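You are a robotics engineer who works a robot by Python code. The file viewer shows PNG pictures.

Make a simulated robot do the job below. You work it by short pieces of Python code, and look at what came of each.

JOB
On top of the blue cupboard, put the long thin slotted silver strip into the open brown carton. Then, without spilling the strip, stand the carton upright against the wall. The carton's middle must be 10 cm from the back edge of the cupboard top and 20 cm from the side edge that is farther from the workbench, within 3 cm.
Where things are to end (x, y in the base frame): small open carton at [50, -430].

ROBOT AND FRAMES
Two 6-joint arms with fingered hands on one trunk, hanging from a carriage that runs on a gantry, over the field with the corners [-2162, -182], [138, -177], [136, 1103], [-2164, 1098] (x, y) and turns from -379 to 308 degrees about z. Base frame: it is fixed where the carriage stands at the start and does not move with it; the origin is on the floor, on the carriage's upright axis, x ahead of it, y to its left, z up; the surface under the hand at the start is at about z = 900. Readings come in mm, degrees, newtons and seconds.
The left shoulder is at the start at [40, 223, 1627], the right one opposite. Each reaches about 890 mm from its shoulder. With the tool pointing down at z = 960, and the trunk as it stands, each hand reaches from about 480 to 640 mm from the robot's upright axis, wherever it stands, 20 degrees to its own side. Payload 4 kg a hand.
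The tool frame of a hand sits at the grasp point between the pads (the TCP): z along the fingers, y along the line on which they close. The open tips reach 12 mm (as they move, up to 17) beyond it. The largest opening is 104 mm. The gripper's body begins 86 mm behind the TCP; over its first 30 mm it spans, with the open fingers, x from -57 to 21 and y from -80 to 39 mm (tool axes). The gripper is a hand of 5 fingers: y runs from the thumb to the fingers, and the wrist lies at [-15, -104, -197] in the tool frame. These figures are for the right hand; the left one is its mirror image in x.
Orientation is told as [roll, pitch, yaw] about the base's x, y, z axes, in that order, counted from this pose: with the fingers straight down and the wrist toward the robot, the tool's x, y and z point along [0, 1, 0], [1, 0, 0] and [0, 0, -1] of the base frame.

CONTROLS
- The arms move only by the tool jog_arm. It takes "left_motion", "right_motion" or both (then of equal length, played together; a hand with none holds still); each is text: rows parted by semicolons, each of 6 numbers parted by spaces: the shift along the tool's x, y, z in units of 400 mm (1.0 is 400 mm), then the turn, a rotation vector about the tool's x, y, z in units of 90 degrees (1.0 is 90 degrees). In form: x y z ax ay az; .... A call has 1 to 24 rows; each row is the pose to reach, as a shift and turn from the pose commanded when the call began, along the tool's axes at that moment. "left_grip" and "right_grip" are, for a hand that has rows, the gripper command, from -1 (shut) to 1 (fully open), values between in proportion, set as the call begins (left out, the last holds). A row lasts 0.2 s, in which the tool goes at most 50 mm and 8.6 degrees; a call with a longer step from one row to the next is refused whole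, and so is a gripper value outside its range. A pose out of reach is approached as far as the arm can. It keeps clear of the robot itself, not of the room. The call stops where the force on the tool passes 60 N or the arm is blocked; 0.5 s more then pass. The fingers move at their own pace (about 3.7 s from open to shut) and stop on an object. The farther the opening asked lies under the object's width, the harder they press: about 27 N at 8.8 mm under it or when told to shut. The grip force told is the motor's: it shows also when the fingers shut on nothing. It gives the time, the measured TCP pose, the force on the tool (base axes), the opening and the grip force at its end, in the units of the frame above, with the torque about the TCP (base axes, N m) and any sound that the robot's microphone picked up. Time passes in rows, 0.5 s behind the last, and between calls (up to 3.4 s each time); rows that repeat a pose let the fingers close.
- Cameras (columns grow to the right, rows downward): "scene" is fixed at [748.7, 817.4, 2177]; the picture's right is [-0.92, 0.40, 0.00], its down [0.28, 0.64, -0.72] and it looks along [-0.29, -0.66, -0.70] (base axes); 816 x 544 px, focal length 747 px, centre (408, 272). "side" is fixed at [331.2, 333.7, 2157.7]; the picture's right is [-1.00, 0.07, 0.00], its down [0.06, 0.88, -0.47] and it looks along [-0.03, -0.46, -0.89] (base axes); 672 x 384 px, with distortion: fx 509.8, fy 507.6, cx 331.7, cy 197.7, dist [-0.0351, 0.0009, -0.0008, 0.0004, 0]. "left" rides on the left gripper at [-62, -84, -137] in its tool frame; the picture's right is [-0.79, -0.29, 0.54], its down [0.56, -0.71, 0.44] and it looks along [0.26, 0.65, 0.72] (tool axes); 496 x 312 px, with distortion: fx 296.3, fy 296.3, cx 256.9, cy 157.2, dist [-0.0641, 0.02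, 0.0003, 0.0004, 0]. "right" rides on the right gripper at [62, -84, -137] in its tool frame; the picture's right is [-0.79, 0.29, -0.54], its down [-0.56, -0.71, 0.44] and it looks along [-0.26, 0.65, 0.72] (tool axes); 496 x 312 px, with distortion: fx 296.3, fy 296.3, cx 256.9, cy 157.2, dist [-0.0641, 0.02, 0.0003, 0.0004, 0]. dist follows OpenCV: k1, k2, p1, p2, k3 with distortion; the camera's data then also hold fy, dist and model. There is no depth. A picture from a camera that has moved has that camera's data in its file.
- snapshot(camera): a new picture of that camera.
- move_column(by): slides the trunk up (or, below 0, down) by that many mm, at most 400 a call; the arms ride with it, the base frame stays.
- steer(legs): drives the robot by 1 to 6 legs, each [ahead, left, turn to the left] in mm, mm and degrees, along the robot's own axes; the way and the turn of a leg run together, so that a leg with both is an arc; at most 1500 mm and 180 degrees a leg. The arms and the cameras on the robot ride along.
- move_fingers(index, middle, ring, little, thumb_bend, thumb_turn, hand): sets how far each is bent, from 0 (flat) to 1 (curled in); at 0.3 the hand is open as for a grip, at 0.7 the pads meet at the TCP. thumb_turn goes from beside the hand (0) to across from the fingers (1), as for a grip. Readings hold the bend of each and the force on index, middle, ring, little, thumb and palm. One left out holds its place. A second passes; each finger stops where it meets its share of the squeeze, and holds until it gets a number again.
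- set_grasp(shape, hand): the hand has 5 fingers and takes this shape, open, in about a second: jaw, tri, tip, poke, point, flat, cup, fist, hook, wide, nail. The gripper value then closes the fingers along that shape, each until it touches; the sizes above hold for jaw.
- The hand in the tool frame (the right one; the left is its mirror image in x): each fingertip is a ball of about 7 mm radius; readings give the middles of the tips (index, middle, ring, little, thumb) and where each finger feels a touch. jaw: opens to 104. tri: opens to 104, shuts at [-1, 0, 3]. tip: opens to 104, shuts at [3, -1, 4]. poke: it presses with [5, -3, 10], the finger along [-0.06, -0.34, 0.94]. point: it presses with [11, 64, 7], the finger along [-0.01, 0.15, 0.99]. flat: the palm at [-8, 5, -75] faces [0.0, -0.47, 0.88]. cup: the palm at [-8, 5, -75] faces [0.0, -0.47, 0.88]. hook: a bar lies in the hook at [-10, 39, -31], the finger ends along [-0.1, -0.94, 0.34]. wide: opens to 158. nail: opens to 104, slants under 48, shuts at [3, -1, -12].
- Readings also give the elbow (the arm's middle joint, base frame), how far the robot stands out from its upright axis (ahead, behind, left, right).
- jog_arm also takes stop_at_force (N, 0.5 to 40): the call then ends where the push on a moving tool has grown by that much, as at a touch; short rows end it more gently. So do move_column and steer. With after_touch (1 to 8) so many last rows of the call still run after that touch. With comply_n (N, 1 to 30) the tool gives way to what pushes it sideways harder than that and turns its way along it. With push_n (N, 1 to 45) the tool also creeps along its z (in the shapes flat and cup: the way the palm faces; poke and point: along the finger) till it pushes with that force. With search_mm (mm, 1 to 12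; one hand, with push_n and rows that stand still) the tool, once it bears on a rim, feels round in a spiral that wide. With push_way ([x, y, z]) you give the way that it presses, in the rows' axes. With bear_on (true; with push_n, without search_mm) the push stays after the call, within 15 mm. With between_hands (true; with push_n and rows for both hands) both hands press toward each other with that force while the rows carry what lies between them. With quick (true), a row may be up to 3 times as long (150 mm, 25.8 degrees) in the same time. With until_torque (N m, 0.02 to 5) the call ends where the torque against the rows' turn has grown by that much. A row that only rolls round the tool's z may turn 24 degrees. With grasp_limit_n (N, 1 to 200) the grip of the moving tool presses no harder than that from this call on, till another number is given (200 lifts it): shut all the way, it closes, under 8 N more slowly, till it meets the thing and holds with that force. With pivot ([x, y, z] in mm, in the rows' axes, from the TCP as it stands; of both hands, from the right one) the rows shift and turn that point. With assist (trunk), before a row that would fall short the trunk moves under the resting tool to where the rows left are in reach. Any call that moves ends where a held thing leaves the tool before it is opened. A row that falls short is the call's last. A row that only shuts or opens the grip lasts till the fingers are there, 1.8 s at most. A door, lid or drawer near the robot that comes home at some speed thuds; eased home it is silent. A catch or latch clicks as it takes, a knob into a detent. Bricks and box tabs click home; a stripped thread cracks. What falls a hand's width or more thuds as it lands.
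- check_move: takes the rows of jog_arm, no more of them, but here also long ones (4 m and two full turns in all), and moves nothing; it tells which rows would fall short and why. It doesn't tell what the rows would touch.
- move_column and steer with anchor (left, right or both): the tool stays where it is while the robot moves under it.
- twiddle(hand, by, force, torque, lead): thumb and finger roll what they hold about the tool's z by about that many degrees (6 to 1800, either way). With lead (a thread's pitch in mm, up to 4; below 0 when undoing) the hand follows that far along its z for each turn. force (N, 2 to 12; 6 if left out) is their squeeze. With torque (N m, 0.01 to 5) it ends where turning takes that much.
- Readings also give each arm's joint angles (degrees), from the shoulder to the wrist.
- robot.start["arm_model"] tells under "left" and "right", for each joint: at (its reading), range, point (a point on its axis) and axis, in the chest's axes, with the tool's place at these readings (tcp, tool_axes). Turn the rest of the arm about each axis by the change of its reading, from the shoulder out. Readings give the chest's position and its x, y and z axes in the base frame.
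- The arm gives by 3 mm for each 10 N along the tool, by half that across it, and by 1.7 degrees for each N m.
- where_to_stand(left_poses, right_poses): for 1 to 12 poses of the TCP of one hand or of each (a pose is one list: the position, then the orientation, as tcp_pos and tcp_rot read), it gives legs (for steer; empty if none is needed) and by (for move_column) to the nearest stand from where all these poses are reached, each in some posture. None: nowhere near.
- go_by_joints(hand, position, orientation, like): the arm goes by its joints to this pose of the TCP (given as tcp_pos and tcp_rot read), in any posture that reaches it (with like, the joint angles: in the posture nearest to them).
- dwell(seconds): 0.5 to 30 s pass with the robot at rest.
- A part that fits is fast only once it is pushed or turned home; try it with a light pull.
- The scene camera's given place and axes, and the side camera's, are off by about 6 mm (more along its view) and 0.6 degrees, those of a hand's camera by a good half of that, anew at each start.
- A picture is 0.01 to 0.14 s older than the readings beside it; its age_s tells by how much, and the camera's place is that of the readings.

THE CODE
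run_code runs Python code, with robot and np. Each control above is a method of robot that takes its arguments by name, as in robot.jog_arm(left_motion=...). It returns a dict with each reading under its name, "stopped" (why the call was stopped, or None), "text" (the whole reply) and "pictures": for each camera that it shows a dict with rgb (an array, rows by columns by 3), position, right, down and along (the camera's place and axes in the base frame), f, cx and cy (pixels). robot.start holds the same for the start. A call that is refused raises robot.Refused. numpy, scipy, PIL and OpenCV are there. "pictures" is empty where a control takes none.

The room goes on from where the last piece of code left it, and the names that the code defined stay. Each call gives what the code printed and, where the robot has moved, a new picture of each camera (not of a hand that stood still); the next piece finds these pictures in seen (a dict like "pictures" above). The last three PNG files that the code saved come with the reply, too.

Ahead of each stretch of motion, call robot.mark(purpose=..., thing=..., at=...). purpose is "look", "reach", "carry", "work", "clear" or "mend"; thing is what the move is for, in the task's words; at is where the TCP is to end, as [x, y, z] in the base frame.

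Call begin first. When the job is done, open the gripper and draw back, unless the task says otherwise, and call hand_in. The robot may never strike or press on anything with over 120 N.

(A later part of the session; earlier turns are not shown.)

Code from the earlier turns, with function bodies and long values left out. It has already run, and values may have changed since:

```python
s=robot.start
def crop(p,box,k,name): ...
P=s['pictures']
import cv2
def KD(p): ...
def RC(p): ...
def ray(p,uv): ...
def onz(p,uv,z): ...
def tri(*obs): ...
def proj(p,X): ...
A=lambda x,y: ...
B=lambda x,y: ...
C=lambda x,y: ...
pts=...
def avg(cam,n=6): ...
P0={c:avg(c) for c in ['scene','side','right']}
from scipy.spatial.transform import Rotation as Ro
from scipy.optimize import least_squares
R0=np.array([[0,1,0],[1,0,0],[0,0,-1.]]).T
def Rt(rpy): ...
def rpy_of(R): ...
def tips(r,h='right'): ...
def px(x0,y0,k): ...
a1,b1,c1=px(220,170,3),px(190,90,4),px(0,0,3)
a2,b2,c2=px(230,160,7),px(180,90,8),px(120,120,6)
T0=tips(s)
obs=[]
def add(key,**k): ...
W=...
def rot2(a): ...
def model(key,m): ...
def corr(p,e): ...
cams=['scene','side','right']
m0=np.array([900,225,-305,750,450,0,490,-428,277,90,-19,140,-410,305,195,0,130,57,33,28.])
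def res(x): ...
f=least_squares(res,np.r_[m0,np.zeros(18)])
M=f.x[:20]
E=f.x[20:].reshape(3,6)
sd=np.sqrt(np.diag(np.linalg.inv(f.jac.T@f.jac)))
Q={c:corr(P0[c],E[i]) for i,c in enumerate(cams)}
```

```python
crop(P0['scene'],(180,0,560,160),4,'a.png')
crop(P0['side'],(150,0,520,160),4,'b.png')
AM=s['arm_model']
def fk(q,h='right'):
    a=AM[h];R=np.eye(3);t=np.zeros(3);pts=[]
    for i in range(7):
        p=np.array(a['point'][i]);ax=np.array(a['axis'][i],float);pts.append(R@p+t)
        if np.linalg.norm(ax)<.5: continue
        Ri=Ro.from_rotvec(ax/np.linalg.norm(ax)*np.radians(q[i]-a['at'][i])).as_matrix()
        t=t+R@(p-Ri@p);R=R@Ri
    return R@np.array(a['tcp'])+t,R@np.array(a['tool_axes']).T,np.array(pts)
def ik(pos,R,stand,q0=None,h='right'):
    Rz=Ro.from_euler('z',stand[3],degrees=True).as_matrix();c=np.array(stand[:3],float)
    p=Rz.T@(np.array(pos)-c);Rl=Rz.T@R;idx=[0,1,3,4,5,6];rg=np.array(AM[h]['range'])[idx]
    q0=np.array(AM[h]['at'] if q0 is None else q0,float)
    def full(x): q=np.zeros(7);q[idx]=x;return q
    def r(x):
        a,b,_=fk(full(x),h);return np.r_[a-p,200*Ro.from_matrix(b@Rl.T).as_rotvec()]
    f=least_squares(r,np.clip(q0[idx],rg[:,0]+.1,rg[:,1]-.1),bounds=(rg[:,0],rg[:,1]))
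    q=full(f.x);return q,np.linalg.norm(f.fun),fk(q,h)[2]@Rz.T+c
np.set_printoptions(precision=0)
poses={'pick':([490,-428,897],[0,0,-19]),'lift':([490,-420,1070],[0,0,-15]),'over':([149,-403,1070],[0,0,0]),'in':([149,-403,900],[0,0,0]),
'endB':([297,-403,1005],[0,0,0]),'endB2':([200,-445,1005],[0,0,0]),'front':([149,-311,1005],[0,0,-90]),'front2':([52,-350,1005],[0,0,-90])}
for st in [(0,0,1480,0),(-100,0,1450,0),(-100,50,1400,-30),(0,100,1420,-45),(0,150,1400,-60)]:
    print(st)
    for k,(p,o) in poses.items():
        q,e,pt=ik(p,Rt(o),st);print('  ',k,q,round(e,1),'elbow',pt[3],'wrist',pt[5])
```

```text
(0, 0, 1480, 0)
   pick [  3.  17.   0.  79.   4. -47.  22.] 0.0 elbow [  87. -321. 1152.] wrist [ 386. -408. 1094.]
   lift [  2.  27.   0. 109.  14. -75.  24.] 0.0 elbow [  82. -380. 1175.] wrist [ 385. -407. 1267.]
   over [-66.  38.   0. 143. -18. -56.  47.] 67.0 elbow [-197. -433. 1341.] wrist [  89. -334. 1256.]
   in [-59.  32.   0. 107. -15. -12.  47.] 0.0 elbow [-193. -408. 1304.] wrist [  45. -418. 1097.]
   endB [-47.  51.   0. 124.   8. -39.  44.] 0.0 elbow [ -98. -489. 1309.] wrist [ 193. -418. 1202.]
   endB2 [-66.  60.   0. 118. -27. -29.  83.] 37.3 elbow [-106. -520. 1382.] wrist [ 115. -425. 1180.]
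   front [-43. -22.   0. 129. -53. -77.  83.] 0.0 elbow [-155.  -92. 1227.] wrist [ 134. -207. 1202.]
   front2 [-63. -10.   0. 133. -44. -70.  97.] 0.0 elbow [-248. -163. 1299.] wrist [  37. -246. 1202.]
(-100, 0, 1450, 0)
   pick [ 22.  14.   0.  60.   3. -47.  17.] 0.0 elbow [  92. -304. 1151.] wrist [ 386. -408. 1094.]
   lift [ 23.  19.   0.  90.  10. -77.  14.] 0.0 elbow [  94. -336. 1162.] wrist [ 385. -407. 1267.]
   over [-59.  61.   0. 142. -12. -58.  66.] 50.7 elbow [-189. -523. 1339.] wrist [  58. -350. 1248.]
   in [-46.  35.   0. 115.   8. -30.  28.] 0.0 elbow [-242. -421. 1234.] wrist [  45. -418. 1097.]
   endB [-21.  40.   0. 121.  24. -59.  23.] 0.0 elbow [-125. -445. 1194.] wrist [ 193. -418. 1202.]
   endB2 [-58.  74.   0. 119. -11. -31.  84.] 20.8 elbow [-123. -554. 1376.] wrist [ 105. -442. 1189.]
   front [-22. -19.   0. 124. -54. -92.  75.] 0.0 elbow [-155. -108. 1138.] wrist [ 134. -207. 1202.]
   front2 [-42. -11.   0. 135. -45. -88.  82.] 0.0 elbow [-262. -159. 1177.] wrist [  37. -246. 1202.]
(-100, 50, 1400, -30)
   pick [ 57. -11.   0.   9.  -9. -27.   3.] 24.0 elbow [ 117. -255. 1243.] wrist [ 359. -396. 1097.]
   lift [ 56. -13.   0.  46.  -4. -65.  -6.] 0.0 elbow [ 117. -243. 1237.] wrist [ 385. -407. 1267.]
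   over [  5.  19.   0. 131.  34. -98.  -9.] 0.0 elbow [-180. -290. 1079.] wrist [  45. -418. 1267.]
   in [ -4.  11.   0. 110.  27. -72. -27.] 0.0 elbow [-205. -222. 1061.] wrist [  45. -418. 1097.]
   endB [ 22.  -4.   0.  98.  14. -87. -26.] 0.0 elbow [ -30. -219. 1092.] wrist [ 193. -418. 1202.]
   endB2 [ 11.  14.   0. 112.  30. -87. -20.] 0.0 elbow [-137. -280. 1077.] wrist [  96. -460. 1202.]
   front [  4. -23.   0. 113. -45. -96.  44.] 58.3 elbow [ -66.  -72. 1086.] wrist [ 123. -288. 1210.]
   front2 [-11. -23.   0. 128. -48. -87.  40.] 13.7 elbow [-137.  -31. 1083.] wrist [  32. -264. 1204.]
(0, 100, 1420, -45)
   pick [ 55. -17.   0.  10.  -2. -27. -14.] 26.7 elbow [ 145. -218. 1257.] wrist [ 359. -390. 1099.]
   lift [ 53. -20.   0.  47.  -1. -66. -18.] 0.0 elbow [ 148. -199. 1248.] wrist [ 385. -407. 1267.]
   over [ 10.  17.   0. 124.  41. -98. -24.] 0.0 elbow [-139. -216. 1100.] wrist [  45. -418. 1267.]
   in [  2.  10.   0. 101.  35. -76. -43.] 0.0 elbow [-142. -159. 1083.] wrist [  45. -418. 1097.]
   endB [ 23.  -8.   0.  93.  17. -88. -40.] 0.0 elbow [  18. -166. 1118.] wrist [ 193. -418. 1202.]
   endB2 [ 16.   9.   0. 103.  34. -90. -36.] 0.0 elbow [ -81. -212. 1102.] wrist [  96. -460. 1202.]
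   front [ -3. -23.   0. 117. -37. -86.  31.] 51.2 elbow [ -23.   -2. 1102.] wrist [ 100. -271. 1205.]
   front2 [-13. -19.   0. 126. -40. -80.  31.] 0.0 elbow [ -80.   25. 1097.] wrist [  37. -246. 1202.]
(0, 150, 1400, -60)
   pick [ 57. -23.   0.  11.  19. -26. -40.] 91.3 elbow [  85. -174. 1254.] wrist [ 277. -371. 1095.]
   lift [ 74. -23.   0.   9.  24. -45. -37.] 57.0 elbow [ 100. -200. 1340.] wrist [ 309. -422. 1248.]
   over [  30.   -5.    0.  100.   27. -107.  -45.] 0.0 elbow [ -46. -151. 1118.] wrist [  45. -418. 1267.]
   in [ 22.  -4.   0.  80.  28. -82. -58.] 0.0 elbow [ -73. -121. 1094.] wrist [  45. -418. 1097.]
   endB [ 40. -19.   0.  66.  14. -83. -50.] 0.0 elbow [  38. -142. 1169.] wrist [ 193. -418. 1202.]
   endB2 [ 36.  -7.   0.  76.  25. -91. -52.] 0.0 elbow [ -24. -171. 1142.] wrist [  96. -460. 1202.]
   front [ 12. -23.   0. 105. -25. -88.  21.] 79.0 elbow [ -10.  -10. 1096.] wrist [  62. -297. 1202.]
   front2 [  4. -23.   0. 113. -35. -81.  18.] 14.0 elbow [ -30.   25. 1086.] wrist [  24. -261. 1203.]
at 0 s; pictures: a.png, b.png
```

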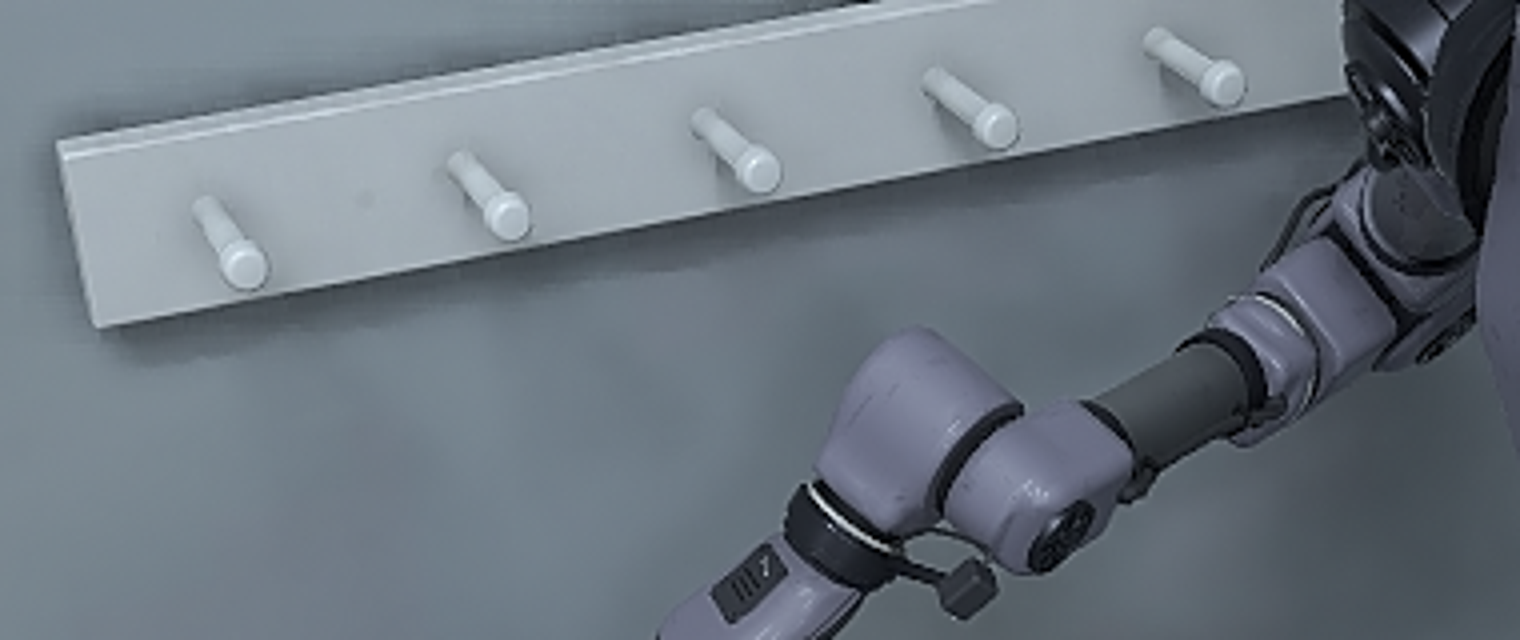

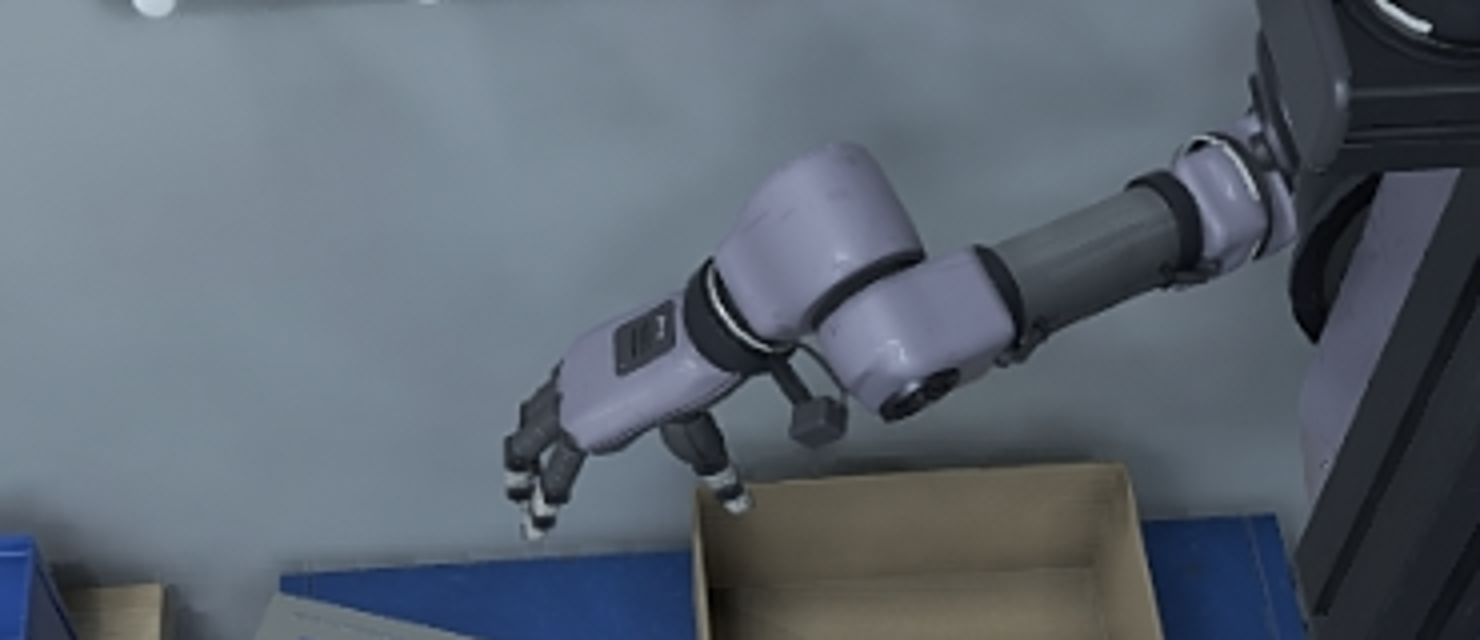

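```python
def ony(p,uv,y):
    o,d=ray(p,uv); return o+d*(y-o[1])/d[1]
a3=px(180,0,4);b3=px(150,0,4)
print('peg tip',tri((Q['scene'],a3(245,268)),(Q['side'],b3(153,0))))
print('rail bottom',ony(Q['scene'],a3(98,327),-520),ony(Q['scene'],a3(1340,97),-520))
print('wall foot',onz(Q['scene'],(815,282),0),onz(Q['scene'],(710,326),0),onz(Q['side'],b1(1240,592),0))
def path_eval(st,seq,n=5,verbose=False):
    q=None;out=[]
    for (p0,o0),(p1,o1) in zip(seq[:-1],seq[1:]):
        for t in np.linspace(0,1,n):
            q,e,pt=ik(np.array(p0)*(1-t)+np.array(p1)*t,Rt(np.array(o0)*(1-t)+np.array(o1)*t),st,q)
            rg=np.array(AM['right']['range']);mg=np.delete(np.minimum(q-rg[:,0],rg[:,1]-q),2).min()
            out.append([e,mg,pt[3][1],pt[3][2],abs(q[5])])
        if verbose: print('  ',p1,o1,q,'elbow',pt[3])
    o=np.array(out);return o[:,0].max(),*o[:,1:].min(0)
seq=[poses[k] for k in ['pick','lift','over','in']]+[([149,-403,1060],[0,0,-30]),([149,-311,1060],[0,0,-90]),poses['front'],poses['front2']]
seqB=[poses[k] for k in ['pick','lift','over','in','over','endB','endB2']]
R=[]
for x in (-200,-130,-60,0):
  for y in (-50,0,50):
    for z in (1400,1450,1500):
      for h in (0,-20):
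        R.append((x,y,z,h,*path_eval((x,y,z,h),seqB,2),*path_eval((x,y,z,h),seq,2)[:2]))
R=np.array(R);R=R[R[:,4]<1];print(R[np.argsort(-R[:,5])][:30])
```

```text
peg tip (array([ 543., -435., 1510.]), array([0., 0.]))
rail bottom [ 603. -520. 1449.] [ -71. -520. 1449.]
wall foot [-1723.  -585.     0.] [-1147.  -550.     0.] [-506. -537.    0.]
[[-130.  -50. 1500.    0.    0.    7. -525. 1174.   32.   24.    0.]
 [   0.    0. 1500.  -20.    0.    6. -442. 1161.   39.   47.    0.]
 [ -60.  -50. 1500.  -20.    0.    5. -323. 1156.   28.   89.    0.]
 [-130.  -50. 1400.  -20.    0.    2. -324. 1055.   39.  103.    0.]
 [ -60.    0. 1450.  -20.    0.    1. -417. 1108.   41.   59.    0.]
 [   0.  -50. 1500.  -20.    1.    0. -352. 1157.   40.   84.    0.]]
at 0 s; pictures: none, as the robot has not moved
```

```python
R=[]
for x in (-200,-160,-120,-80,-40):
  for y in (-60,-30,0,30):
    for z in (1430,1470,1510):
      for h in (-5,-10,-15,-20):
        a=path_eval((x,y,z,h),seqB,2)
        if a[0]<1: R.append((x,y,z,h,*a,*path_eval((x,y,z,h),seq,2)[:2]))
R=np.array(R);print(R[np.argsort(-R[:,5])][:30])
```

```text
[[ -80.    0. 1510.  -10.    0.   10. -475. 1180.   27.   20.    0.]
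 [ -80.  -30. 1510.   -5.    0.    8. -516. 1186.   33.   30.    0.]
 [ -40.    0. 1510.  -15.    0.    8. -444. 1174.   33.   35.    0.]
 [ -40.    0. 1510.  -20.    0.    8. -367. 1167.   27.   48.    0.]
 [-120.    0. 1470.  -10.    0.    7. -491. 1138.   28.   24.    0.]
 [ -80.  -30. 1510.  -10.    0.    7. -433. 1171.   30.   43.    0.]
 [-120.   30. 1430.  -15.    0.    7. -487. 1104.   27.   22.    0.]
 [-120.  -30. 1510.   -5.    0.    7. -470. 1177.   18.   24.    0.]
 [-120.  -60. 1510.   -5.    0.    6. -427. 1169.   25.   47.    0.]
 [ -40.  -30. 1510.  -10.    0.    6. -479. 1180.   34.   46.    0.]
 [ -80.    0. 1470.  -20.    0.    6. -362. 1129.   26.   57.    0.]
 [ -40.  -30. 1510.  -20.    0.    6. -334. 1165.   29.   71.    0.]
 [ -80.  -60. 1510.  -15.    0.    6. -351. 1165.   25.   81.    0.]
 [ -80.  -30. 1510.  -15.    0.    6. -363. 1166.   17.   58.    0.]
 [ -40.  -30. 1510.  -15.    0.    5. -401. 1168.   34.   58.    0.]
 [ -80.    0. 1470.  -15.    0.    5. -454. 1131.   36.   42.    0.]
 [ -80.   30. 1430.  -20.    0.    4. -449. 1097.   39.   39.    0.]
 [-120.  -60. 1470.  -15.    1.    4. -349. 1130.   21.   86.    0.]
 [ -80.  -60. 1510.  -10.    0.    4. -396. 1166.   32.   67.    0.]
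 [-160.  -60. 1470.   -5.    1.    4. -432. 1130.   22.   47.    0.]
 [ -80.  -60. 1510.   -5.    0.    4. -452. 1175.   35.   53.    0.]
 [-120.  -30. 1470.  -10.    0.    4. -440. 1130.   32.   47.    0.]
 [ -40.  -60. 1510.  -20.    0.    4. -323. 1166.   31.   93.    0.]
 [ -40.  -60. 1510.   -5.    0.    4. -483. 1185.   30.   57.    0.]
 [ -80.  -30. 1470.  -20.    0.    4. -333. 1128.   31.   80.    0.]
 [-120.    0. 1430.  -15.    0.    3. -441. 1096.   36.   46.    0.]
 [-160.  -30. 1430.  -10.    1.    3. -431. 1097.   26.   47.    0.]
 [ -40.    0. 1470.  -20.    0.    3. -423. 1127.   40.   55.    0.]
 [-120.  -60. 1430.  -20.    0.    3. -315. 1085.   33.  107.    0.]
 [ -40.  -60. 1510.  -15.    0.    2. -367. 1166.   35.   81.    0.]]
at 0 s; pictures: none, as the robot has not moved
```

```python
for st in [(0,0,1500,0)]:
    print(st,path_eval(st,[([337,-359,1075],[0,0,0]),([490,-428,960],[0,0,-19]),poses['pick'],([490,-403,1070],[0,0,0])],5,True))
for st in [(-70,0,1505,-14),(-250,0,1500,0),(-340,0,1500,0),(-300,-50,1500,0)]:
    print(st,path_eval(st,seqB[2:],5,True))
    print(st,path_eval(st,seq[2:],5,True))
```

```text
[490, -428, 960] [0, 0, -19] [  1.  19.   0.  88.   5. -54.  23.] elbow [  79. -334. 1175.]
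   [490, -428, 897] [0, 0, -19] [  4.  16.   0.  74.   3. -43.  21.] elbow [  93. -316. 1172.]
   [490, -403, 1070] [0, 0, 0] [  1.  29.   0. 108.  24. -70.   9.] elbow [  76. -388. 1198.]
(0, 0, 1500, 0) (np.float64(3.3288335513410703e-12), np.float64(10.197696554529728), np.float64(-442.42641497665886), np.float64(1171.608007959402), np.float64(42.95292911937148))
   [149, -403, 900] [0, 0, 0] [-28.  19.   0. 106.  25. -41. -13.] elbow [-234. -303. 1203.]
   [149, -403, 1070] [0, 0, 0] [-40.  45.   0. 135.  21. -51.  21.] elbow [-272. -429. 1297.]
   [297, -403, 1005] [0, 0, 0] [ -5.  12.   0. 108.  19. -67. -11.] elbow [-100. -296. 1167.]
   [200, -445, 1005] [0, 0, 0] [-23.  32.   0. 117.  29. -53.   0.] elbow [-214. -384. 1226.]
(-70, 0, 1505, -14) (np.float64(2.7117886449690275e-11), np.float64(8.61247524649977), np.float64(-428.82050785784264), np.float64(1167.0527306468732), np.float64(40.77482116319987))
   [149, -403, 900] [0, 0, 0] [-28.  19.   0. 106.  25. -41. -13.] elbow [-234. -303. 1203.]
   [149, -403, 1060] [0, 0, -30] [-31.  16.   0. 134.  -3. -69.  29.] elbow [-250. -282. 1207.]
   [149, -311, 1060] [0, 0, -90] [-17. -23.   0. 121. -51. -88.  61.] elbow [-115.  -80. 1193.]
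   [149, -311, 1005] [0, 0, -90] [-21. -23.   0. 112. -54. -77.  71.] elbow [-134.  -75. 1198.]
   [52, -350, 1005] [0, 0, -90] [-37. -18.   0. 123. -50. -72.  74.] elbow [-228.  -83. 1225.]
(-70, 0, 1505, -14) (np.float64(32.95495687615854), np.float64(3.552713678800501e-15), np.float64(-428.8205078578425), np.float64(1185.9782008965085), np.float64(40.77482116319987))
   [149, -403, 900] [0, 0, 0] [-13.  22.   0.  93.  20. -42.   2.] elbow [-255. -350. 1182.]
   [149, -403, 1070] [0, 0, 0] [-21.  43.   0. 123.  25. -60.  25.] elbow [-272. -457. 1254.]
   [297, -403, 1005] [0, 0, 0] [ 12.  20.   0.  86.  20. -61.  -1.] elbow [-116. -339. 1188.]
   [200, -445, 1005] [0, 0, 0] [ -8.  34.   0. 102.  29. -55.   8.] elbow [-221. -417. 1214.]
(-250, 0, 1500, 0) (np.float64(1.903765821194836e-11), np.float64(21.41132251945602), np.float64(-457.1516149648699), np.float64(1181.9160483972564), np.float64(42.19044630206115))
   [149, -403, 900] [0, 0, 0] [-13.  22.   0.  93.  20. -42.   2.] elbow [-255. -350. 1182.]
   [149, -403, 1060] [0, 0, -30] [-14.  23.   0. 120.  -1. -76.  42.] elbow [-257. -357. 1185.]
   [149, -311, 1060] [0, 0, -90] [   4.  -12.    0.  102.  -50. -101.   78.] elbow [-159. -150. 1166.]
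   [149, -311, 1005] [0, 0, -90] [  1. -11.   0.  95. -48. -94.  86.] elbow [-172. -158. 1163.]
   [52, -350, 1005] [0, 0, -90] [-15.  -6.   0. 111. -43. -94.  85.] elbow [-267. -187. 1161.]
(-250, 0, 1500, 0) (np.float64(1.903765821194836e-11), np.float64(10.73810897230101), np.float64(-457.1516149648699), np.float64(1154.6149007743795), np.float64(42.19044630206115))
   [149, -403, 900] [0, 0, 0] [  3.  18.   0.  78.  21. -45.  -5.] elbow [-251. -327. 1174.]
   [149, -403, 1070] [0, 0, 0] [  1.  29.   0. 108.  24. -70.   9.] elbow [-266. -388. 1199.]
   [297, -403, 1005] [0, 0, 0] [ 30.  15.   0.  61.  18. -55.  -9.] elbow [-106. -311. 1228.]
   [200, -445, 1005] [0, 0, 0] [ 11.  25.   0.  84.  27. -59.  -3.] elbow [-211. -371. 1201.]
(-340, 0, 1500, 0) (np.float64(1.1308005173185832e-11), np.float64(35.98276981788683), np.float64(-388.249055232461), np.float64(1174.2715834815297), np.float64(44.71915497625758))
   [149, -403, 900] [0, 0, 0] [  3.  18.   0.  78.  21. -45.  -5.] elbow [-251. -327. 1174.]
   [149, -403, 1060] [0, 0, -30] [  3.  16.   0. 105.  -4. -76.  33.] elbow [-250. -318. 1172.]
   [149, -311, 1060] [0, 0, -90] [  18.   -9.    0.   84.  -47. -100.   84.] elbow [-167. -167. 1186.]
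   [149, -311, 1005] [0, 0, -90] [ 16.  -9.   0.  76. -45. -93.  90.] elbow [-176. -172. 1182.]
   [52, -350, 1005] [0, 0, -90] [  0.  -5.   0.  97. -42. -95.  85.] elbow [-268. -195. 1157.]
(-340, 0, 1500, 0) (np.float64(1.2364156212280884e-11), np.float64(13.642702836213019), np.float64(-388.24905523246093), np.float64(1157.1861505375127), np.float64(44.71915497625758))
   [149, -403, 900] [0, 0, 0] [ -5.  12.   0.  88.  13. -46.  -1.] elbow [-258. -347. 1163.]
   [149, -403, 1070] [0, 0, 0] [ -6.  22.   0. 118.  16. -74.  10.] elbow [-261. -400. 1179.]
   [297, -403, 1005] [0, 0, 0] [ 20.  11.   0.  77.  12. -61.  -3.] elbow [-115. -337. 1193.]
   [200, -445, 1005] [0, 0, 0] [  2.  22.   0.  97.  20. -62.   3.] elbow [-217. -400. 1182.]
(-300, -50, 1500, 0) (np.float64(2.6458901841587608e-11), np.float64(26.01938529793449), np.float64(-400.07596522484766), np.float64(1162.5782300349788), np.float64(46.387055873672544))
   [149, -403, 900] [0, 0, 0] [ -5.  12.   0.  88.  13. -46.  -1.] elbow [-258. -347. 1163.]
   [149, -403, 1060] [0, 0, -30] [ -2.   7.   0. 113. -12. -79.  31.] elbow [-244. -316. 1158.]
   [149, -311, 1060] [0, 0, -90] [ 11. -18.   0.  90. -56. -99.  83.] elbow [-166. -166. 1185.]
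   [149, -311, 1005] [0, 0, -90] [ 10. -16.   0.  83. -53. -93.  90.] elbow [-175. -176. 1179.]
   [52, -350, 1005] [0, 0, -90] [ -6. -14.   0. 102. -51. -92.  84.] elbow [-267. -187. 1166.]
(-300, -50, 1500, 0) (np.float64(6.74780729109469e-11), np.float64(4.811448438780129), np.float64(-400.0759652248404), np.float64(1156.603000086838), np.float64(46.387055873672544))
at 0 s; pictures: none, as the robot has not moved
```

```python
from scipy.spatial.transform import Slerp
np.set_printoptions(precision=1)
last=s
def show(r):
    global last; last=r
    print('stopped:',r['stopped'])
    for k in ['time','right_tcp_pos','right_tcp_rot','right_force','right_moment','right_opening','right_finger_force','right_finger forces','right_fingertips','right_joint angles','right_elbow','chest position','robot x, y, heading']: print(' ',k,r.get(k))
    ex=[k for k in r if k not in s]
    for k in ex: print('  *',k,r[k])
    return r
def rows_from(poses_,p0=None,R_0=None):
    p0=np.array(last['right_tcp_pos']) if p0 is None else p0
    R_0=Rt(last['right_tcp_rot']) if R_0 is None else R_0
    return '; '.join(' '.join('%.5f'%v for v in np.r_[R_0.T@(np.array(p)-p0)/400,np.degrees(Ro.from_matrix(R_0.T@R).as_rotvec())/90]) for p,R in poses_)
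def curve(p1,o1,n,ctrl=(),ease=True):
    p0=np.array(last['right_tcp_pos']);Ra=Rt(last['right_tcp_rot']);Rb=Ra if o1 is None else Rt(o1)
    sl=Slerp([0,1],Ro.from_matrix([Ra,Rb]));out=[]
    for i in range(1,n+1):
        t=i/n
        if ease: t=t*t*(3-2*t)
        c=[p0]+[np.array(x,float) for x in ctrl]+[np.array(p1,float)]
        while len(c)>1: c=[a*(1-t)+b*t for a,b in zip(c[:-1],c[1:])]
        out.append((c[0],sl(t).as_matrix()))
    return out
STRIP='long thin slotted silver strip';CARTON='open brown carton'
robot.mark(purpose='reach',thing=STRIP,at=[489,-431,903])
show(robot.set_grasp(shape='nail',hand='right'))
show(robot.move_column(by=-125))
rows=rows_from(curve([489,-431,935],[0,0,-19],12,ctrl=[[480,-425,1060]]))
print(robot.check_move(right_motion=rows)['text'][:400])
```

```text
stopped: None
  time 0.9
  right_tcp_pos [336.8, -358.7, 1201.4]
  right_tcp_rot [0.0, 0.1, -0.1]
  right_force [-0.2, -0.5, -0.5]
  right_moment [0.0, -0.04, -0.02]
  right_opening 99.2
  right_finger_force 0.1
  right_finger forces [0.0, 0.1, 0.0, 0.0, 0.0, 0.0]
  right_fingertips [[10.6, 57.1, 3.2], [-10.1, -3.9, -42.1], [-25.4, -7.1, -49.9], [-42.0, -10.8, -54.0], [0.1, -58.9, 1.6]]
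  right_joint angles [-32.7, 39.6, 0.0, 133.8, 14.7, -60.5, 30.5]
  right_elbow [-79.3, -441.9, 1387.2]
  chest position [0.6, -0.4, 1626.9]
  robot x, y, heading [1.6, 0.4, 0.3]
stopped: None
  time 3.0
  right_tcp_pos [336.4, -359.4, 1077.8]
  right_tcp_rot [0.0, 0.1, -0.1]
  right_force [1.0, 1.3, -0.5]
  right_moment [0.03, 0.01, 0.0]
  right_opening 103.9
  right_finger_force 0.0
  right_finger forces [0.0, 0.0, 0.0, 0.0, 0.0, 0.1]
  right_fingertips [[10.4, 58.0, 2.6], [-9.8, -4.1, -46.5], [-26.2, -6.9, -55.3], [-42.2, -10.0, -61.5], [0.4, -60.1, 1.5]]
  right_joint angles [-32.8, 39.6, 0.0, 133.9, 14.7, -60.5, 30.5]
  right_elbow [-78.1, -441.9, 1265.1]
  chest position [-0.5, 0.2, 1502.2]
  robot x, y, heading [1.6, 0.4, 0.3]
every row is in reach
right fingertips at the last pose, as now bent (base frame): [[548.0, -439.0, 932.0], [483.0, -438.0, 981.0], [475.0, -452.0, 989.0], [467.0, -467.0, 995.0], [433.0, -411.0, 932.0]]
at 3 s; pictures: scene, right, left, side
```

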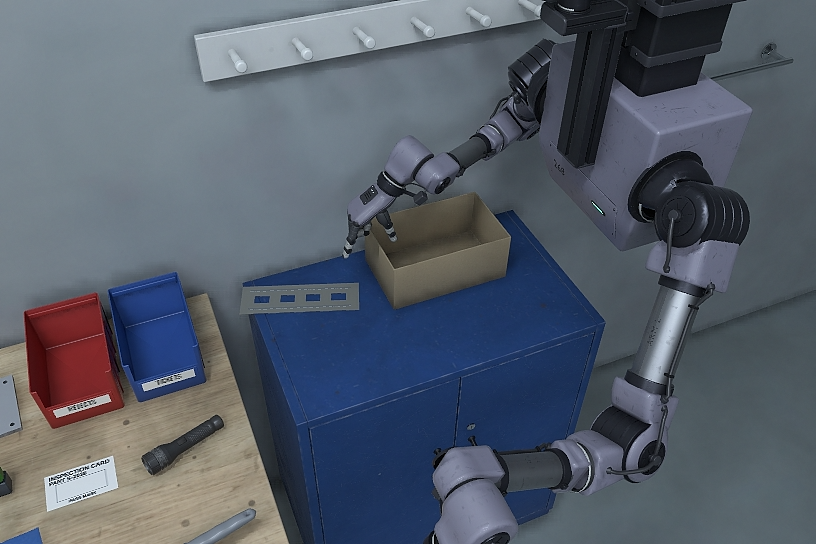

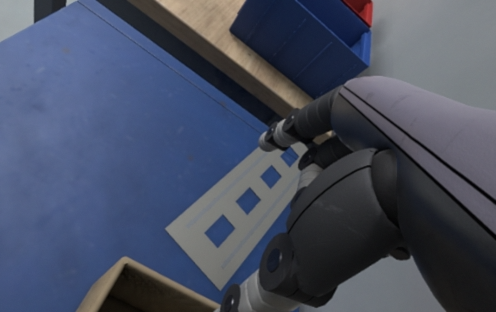

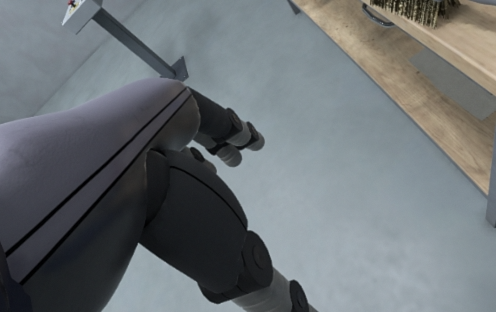

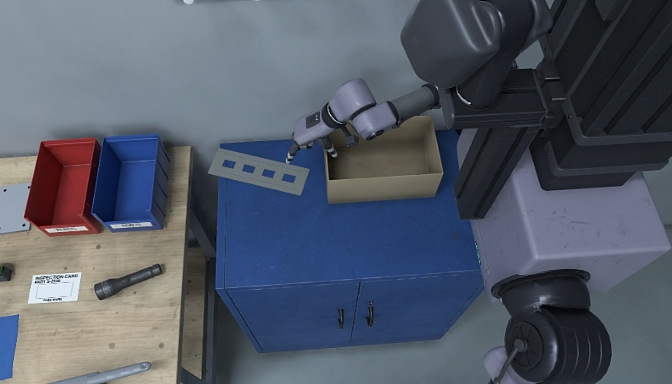

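```python
P1={c:avg(c,4) for c in ['scene','side','right']}; r1=last
rows=rows_from(curve([488.5,-431,925],[0,0,-22],12,ctrl=[[480,-425,1060]]))
show(robot.jog_arm(right_motion=rows,right_grip=-0.27))
P2={c:avg(c,4) for c in ['scene','side','right']}; r2=show(robot.snapshot(camera='right'))
print(tips(last))
crop(P2['right'],(0,0,496,312),3,'c.png')
crop(P2['scene'],(220,220,400,340),7,'a.png')
crop(P2['side'],(180,90,360,210),7,'b.png')
```

```text
stopped: None
  time 5.8
  right_tcp_pos [490.9, -430.0, 924.8]
  right_tcp_rot [0.0, -0.4, -21.9]
  right_force [0.9, 0.0, -0.1]
  right_moment [-0.03, 0.0, -0.02]
  right_opening 37.5
  right_finger_force 0.0
  right_finger forces [0.0, 0.0, 0.1, 0.0, 0.0, 0.0]
  right_fingertips [[7.7, 24.5, -11.9], [-9.8, -4.1, -46.5], [-26.2, -6.9, -55.3], [-42.5, -10.5, -62.3], [0.6, -27.1, -12.6]]
  right_joint angles [2.9, 16.3, 0.0, 79.2, 1.2, -47.7, 25.6]
  right_elbow [87.3, -320.4, 1174.1]
  chest position [-0.5, 0.2, 1502.1]
  robot x, y, heading [1.6, 0.4, 0.3]
  * right joints allow a turn about the tool's z of [110.0, -100.0]
stopped: None
  time None
  right_tcp_pos None
  right_tcp_rot None
  right_force None
  right_moment None
  right_opening None
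  right_finger_force None
  right_finger forces None
  right_fingertips None
  right_joint angles None
  right_elbow None
  chest position None
  robot x, y, heading None
  * taken 
Traceback (most recent call last):
  File "code10", line 5, in <module>
    print(tips(last))
          ~~~~^^^^^^
  File "code4", line 6, in tips
    def tips(r,h='right'): return np.array(r[h+'_tcp_pos'])+np.array(r[h+'_fingertips'])@Rt(r[h+'_tcp_rot']).T
                                           ~^^^^^^^^^^^^^^
KeyError: 'right_tcp_pos'
at 6 s; pictures: scene, right, side
```

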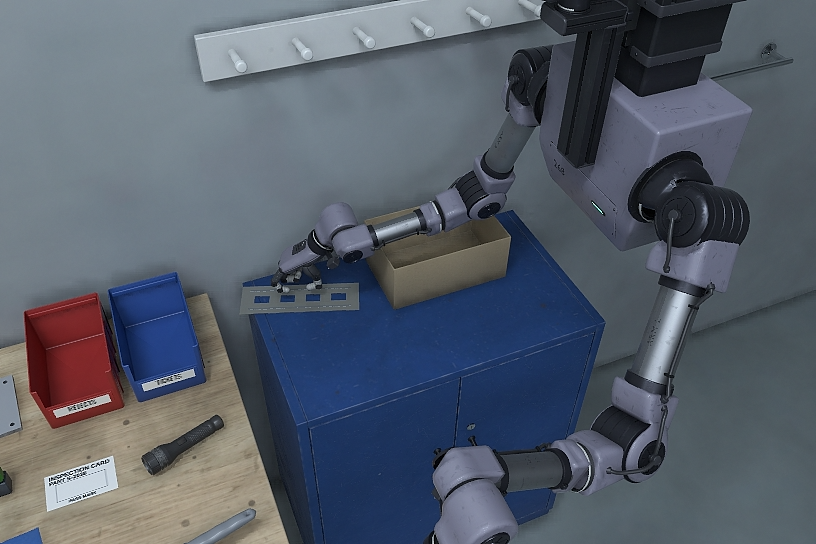

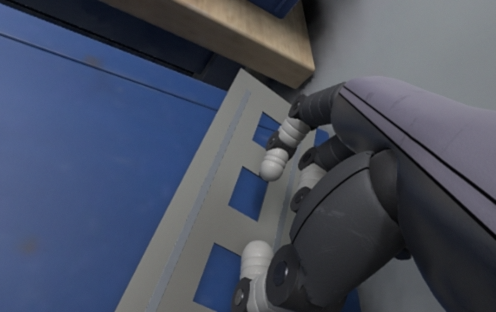

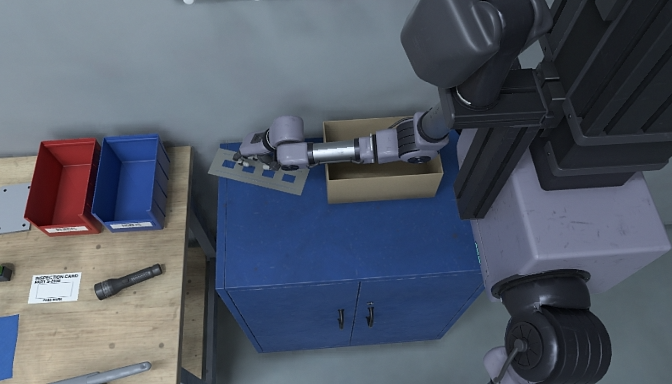

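```python
r2=dict(right_tcp_pos=[490.9,-430.0,924.8],right_tcp_rot=[0,-0.4,-21.9],right_fingertips=[[7.7, 24.5, -11.9], [-9.8, -4.1, -46.5], [-26.2, -6.9, -55.3], [-42.5, -10.5, -62.3], [0.6, -27.1, -12.6]]);last=r2
# camera in tool frame, from the start
Rs=Rt(s['right_tcp_rot']);camp=Rs.T@(P0['right']['position']-s['right_tcp_pos']);camR=Rs.T@RC(P0['right'])
def tcp_from(p):
    R=RC(p)@camR.T;return p['position']-R@camp,rpy_of(R)
print(camp,tcp_from(P1['right']),tcp_from(P2['right']),tcp_from(seen['right']))
print(tips(last))
crop(P2['right'],(150,50,380,312),5,'c.png')
crop(P2['scene'],(220,220,400,340),7,'a.png')
crop(P1['right'],(100,100,330,312),5,'b.png')
```

```text
[  61.4  -83.4 -137.6] (array([ 335.3, -359.4, 1074.6]), array([ 0. ,  0.2, -0.2])) (array([ 490.5, -429.6,  922.4]), array([  0. ,  -0.1, -22.1])) (array([ 490.5, -429.6,  922.4]), array([  0. ,  -0.1, -22.1]))
[[ 516.4 -432.   936.9]
 [ 483.1 -437.4  971.3]
 [ 474.4 -451.6  980.1]
 [ 464.9 -465.4  987. ]
 [ 465.9 -419.3  937.2]]
at 6 s; pictures: c.png, a.png, b.png
```

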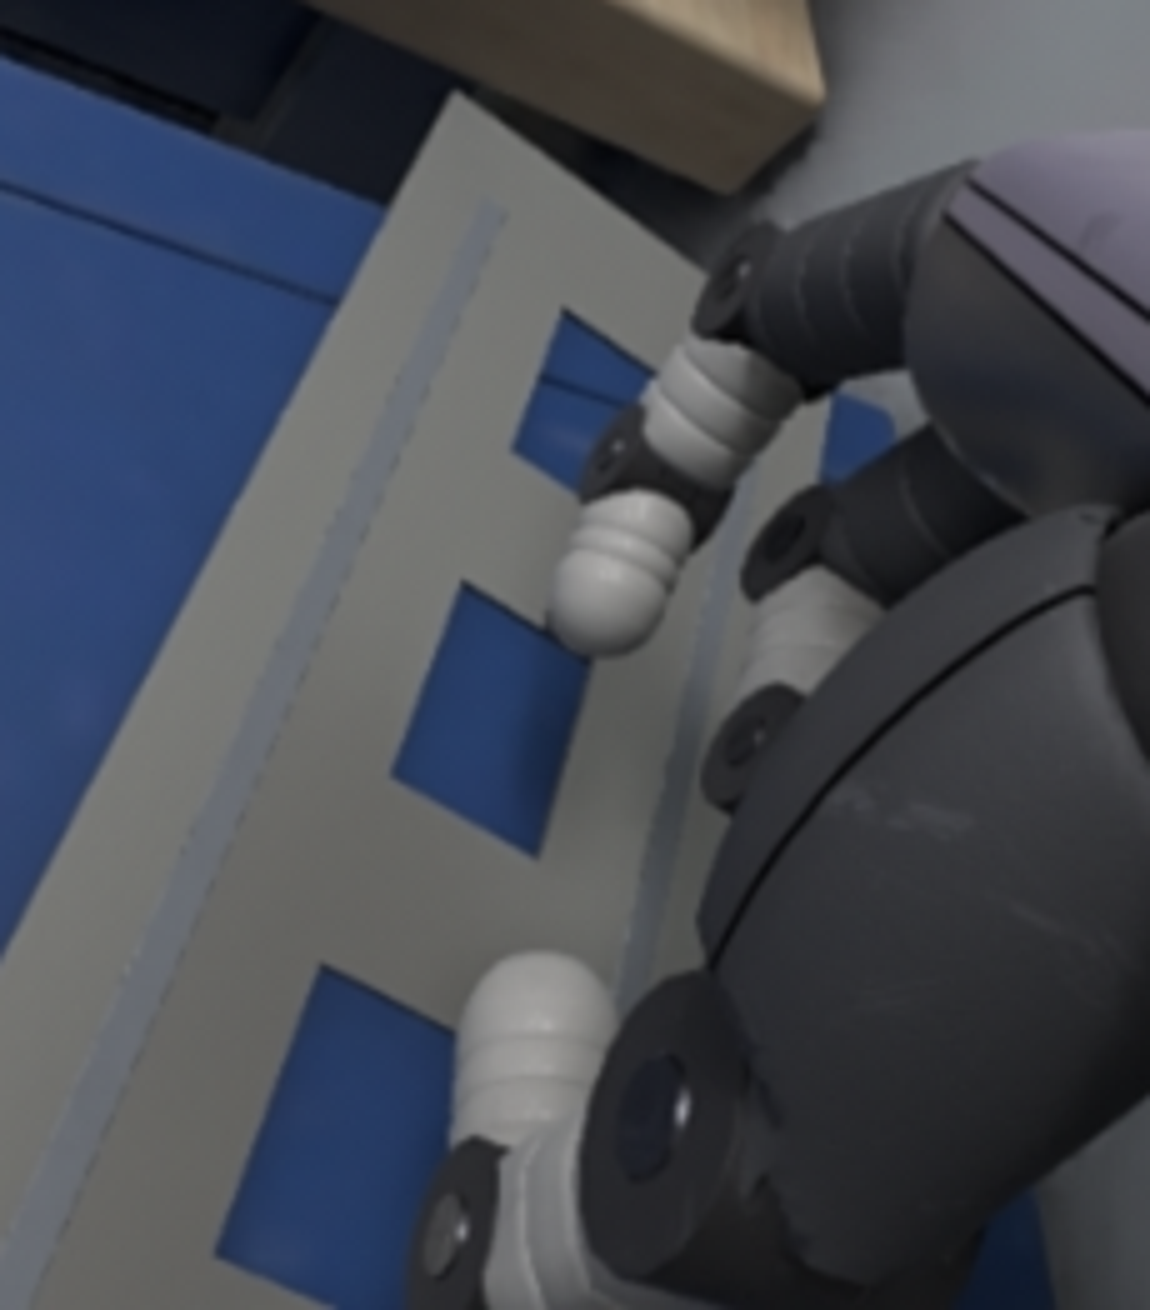

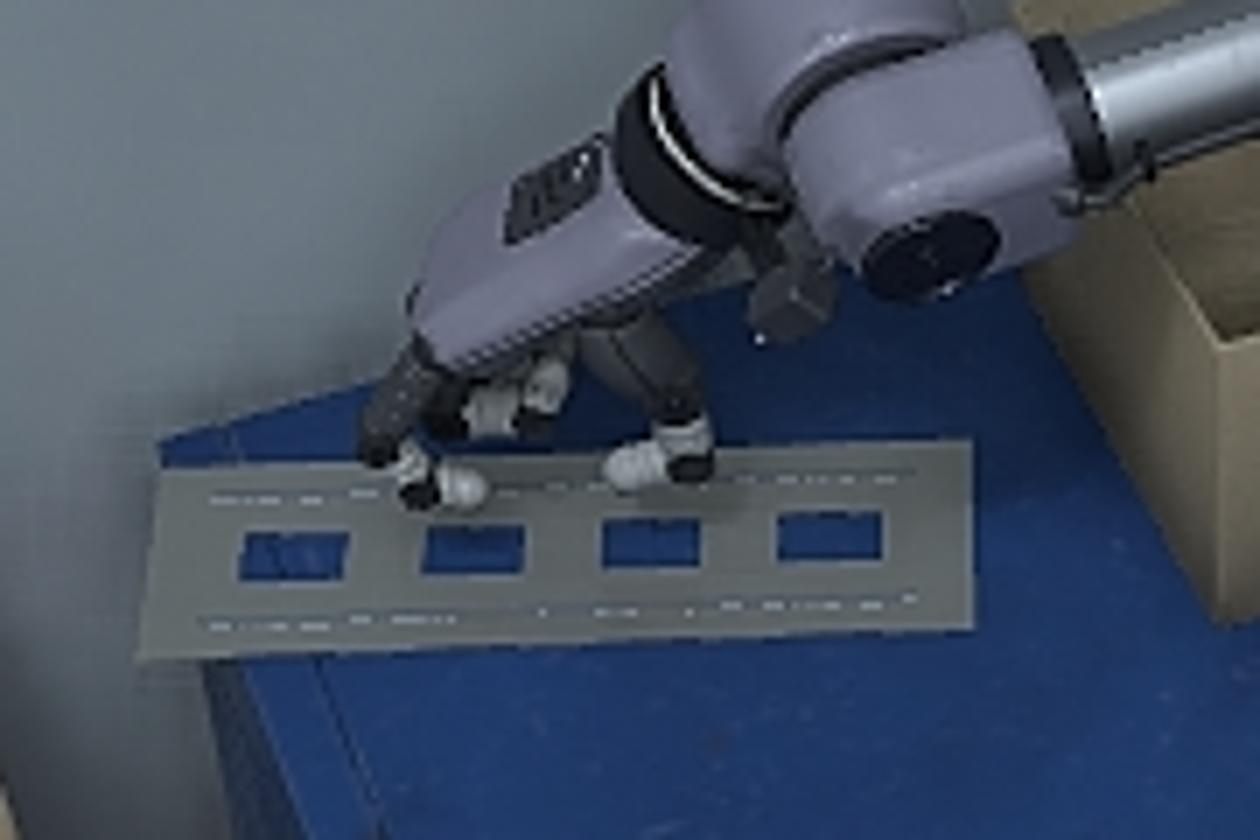

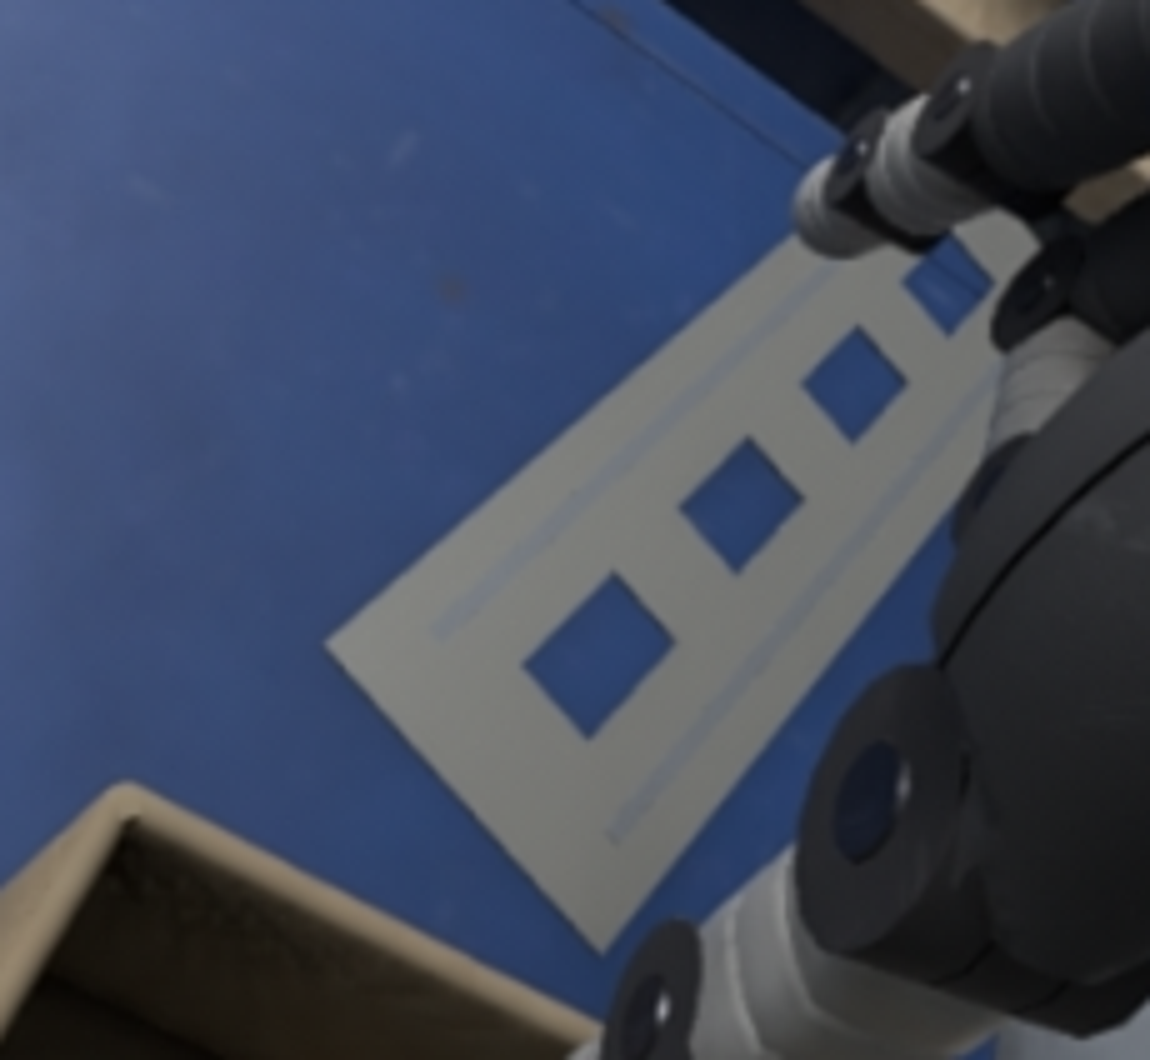

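```python
c4,b4,a4=px(150,50,5),px(100,100,5),px(220,220,7)
pp,oo=tcp_from(P2['right']); last=dict(r2,right_tcp_pos=pp,right_tcp_rot=oo);T2=tips(last)
V={'scene':(P0['scene'],0),'side':(P0['side'],1),'right':(P0['right'],2),'r1':(P1['right'],2),'r2':(P2['right'],2)}
add(('st',-1,1),r1=b4(323,644));add(('st',-1,-1),r1=b4(604,956));add(('ca',1,1,1),r1=b4(124,774))
for k,d in {0:{(-1,1):(522,664),(1,1):(613,571),(1,-1):(677,642),(-1,-1):(589,741)},1:{(-1,1):(678,507),(1,1):(748,435),(1,-1):(805,498),(-1,-1):(737,576)},2:{(-1,1):(801,383),(1,1):(857,324),(1,-1):(908,382),(-1,-1):(853,444)},3:{(-1,1):(902,282),(-1,-1):(948,337)}}.items():
    for sg,uv in d.items(): add(('win',k)+sg,r1=b4(*uv))
for k,d in {1:{(-1,1):(214,1255),(1,1):(322,962)},2:{(-1,1):(390,775),(1,1):(463,579),(-1,-1):(538,860)},3:{(-1,1):(511,451),(1,1):(564,305)}}.items():
    for sg,uv in d.items(): add(('win',k)+sg,r2=c4(*uv))
add(('st',1,1),r2=c4(455,88))
add(('pt',*T2[0]),r2=c4(607,601),scene=a4(466,488));add(('pt',*T2[4]),r2=c4(540,1022),scene=a4(624,468))
def res(x):
    m=x[:20];E=x[20:38].reshape(3,6);N=dict(zip(['right','r1','r2'],x[38:].reshape(3,6)))
    Q={c:corr(p,E[i]+N.get(c,0)) for c,(p,i) in V.items()}
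    r=[(proj(Q[c],model(k,m))[0]-uv)/(0.4 if k[0] not in('tip','pt') else (2 if c[0]=='r' else .7)) for k,c,uv in obs]
    sg=np.array([[4,4,8,.5,.5,.5],[4,4,8,.5,.5,.5],[2.3,2.3,4,.3,.3,.3]])
    return np.r_[np.ravel(r),(E/sg).ravel(),(x[38:].reshape(3,6)/[.5,.5,.5,.08,.08,.08]).ravel(),(m[0]-900)/5]
f=least_squares(res,np.r_[M,E.ravel(),np.zeros(18)])
M=f.x[:20];E=f.x[20:38].reshape(3,6)
np.set_printoptions(precision=2)
sd=np.sqrt(np.diag(np.linalg.inv(f.jac.T@f.jac)))
print('z',M[0],'cup',M[1:6],'\nstrip',M[6:11],'\ncarton',M[11:17],'\nwin',M[17:]);print(sd[:20]);print(E,f.x[38:].reshape(3,6),f.cost)
for (k,c,uv),r in zip(obs,f.fun[:2*len(obs)].reshape(-1,2)):
    if abs(r).max()>1.8 or k[0]=='pt': print(k,c,r)
Q={c:corr(p,E[i]) for c,(p,i) in V.items()}
for i in (0,4): print('tip in strip frame',rot2(-M[10])@(T2[i][:2]-M[6:8]),T2[i][2]-M[0])
print(tri((Q['r2'],c4(607,601)),(Q['scene'],a4(466,488))),tri((Q['r2'],c4(540,1022)),(Q['scene'],a4(624,468))),T2[[0,4]])
```

```text
z 899.1798461397973 cup [ 227.75 -309.83  746.37  447.32    0.44] 
strip [ 488.11 -427.48  280.08   90.89  -18.84] 
carton [ 147.15 -403.3   297.29  186.46    0.51  130.07] 
win [60.65 34.23 23.45]
[1.16 0.9  1.08 1.86 1.15 0.15 0.59 0.89 0.73 0.44 0.16 0.81 1.07 0.93 0.88 0.19 0.84 0.19 0.2  0.19]
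[[-2.9  -1.22  1.86  0.59 -0.03 -1.25]
 [-2.54 -0.8  -3.4  -0.04  0.13 -0.16]
 [-2.49  0.68 -3.52  0.03 -0.18 -0.04]] [[ 0.15  0.05  0.31 -0.12 -0.03  0.01]
 [-0.01 -0.06 -0.33  0.14  0.05 -0.  ]
 [-0.25  0.04 -0.04 -0.02 -0.04 -0.01]] 46.965831939498926
('win', 3, 1, 1) r2 [-0.32  1.86]
('pt', np.float64(516.0565570434137), np.float64(-431.71438816507293), np.float64(934.3274518266564)) r2 [0.18 0.73]
('pt', np.float64(516.0565570434137), np.float64(-431.71438816507293), np.float64(934.3274518266564)) scene [0.91 0.24]
('pt', np.float64(465.5690897371554), np.float64(-418.90306971899173), np.float64(934.915469405136)) r2 [-0.79  0.63]
('pt', np.float64(465.5690897371554), np.float64(-418.90306971899173), np.float64(934.915469405136)) scene [0.53 1.11]
tip in strip frame [27.82  5.01] 35.14760568685915
tip in strip frame [-24.1    0.84] 35.735623265338745
(array([ 517.28, -432.18,  934.56]), array([0.32, 0.32])) (array([ 466.01, -419.07,  937.22]), array([0.31, 0.31])) [[ 516.06 -431.71  934.33]
 [ 465.57 -418.9   934.92]]
at 6 s; pictures: none, as the robot has not moved
```

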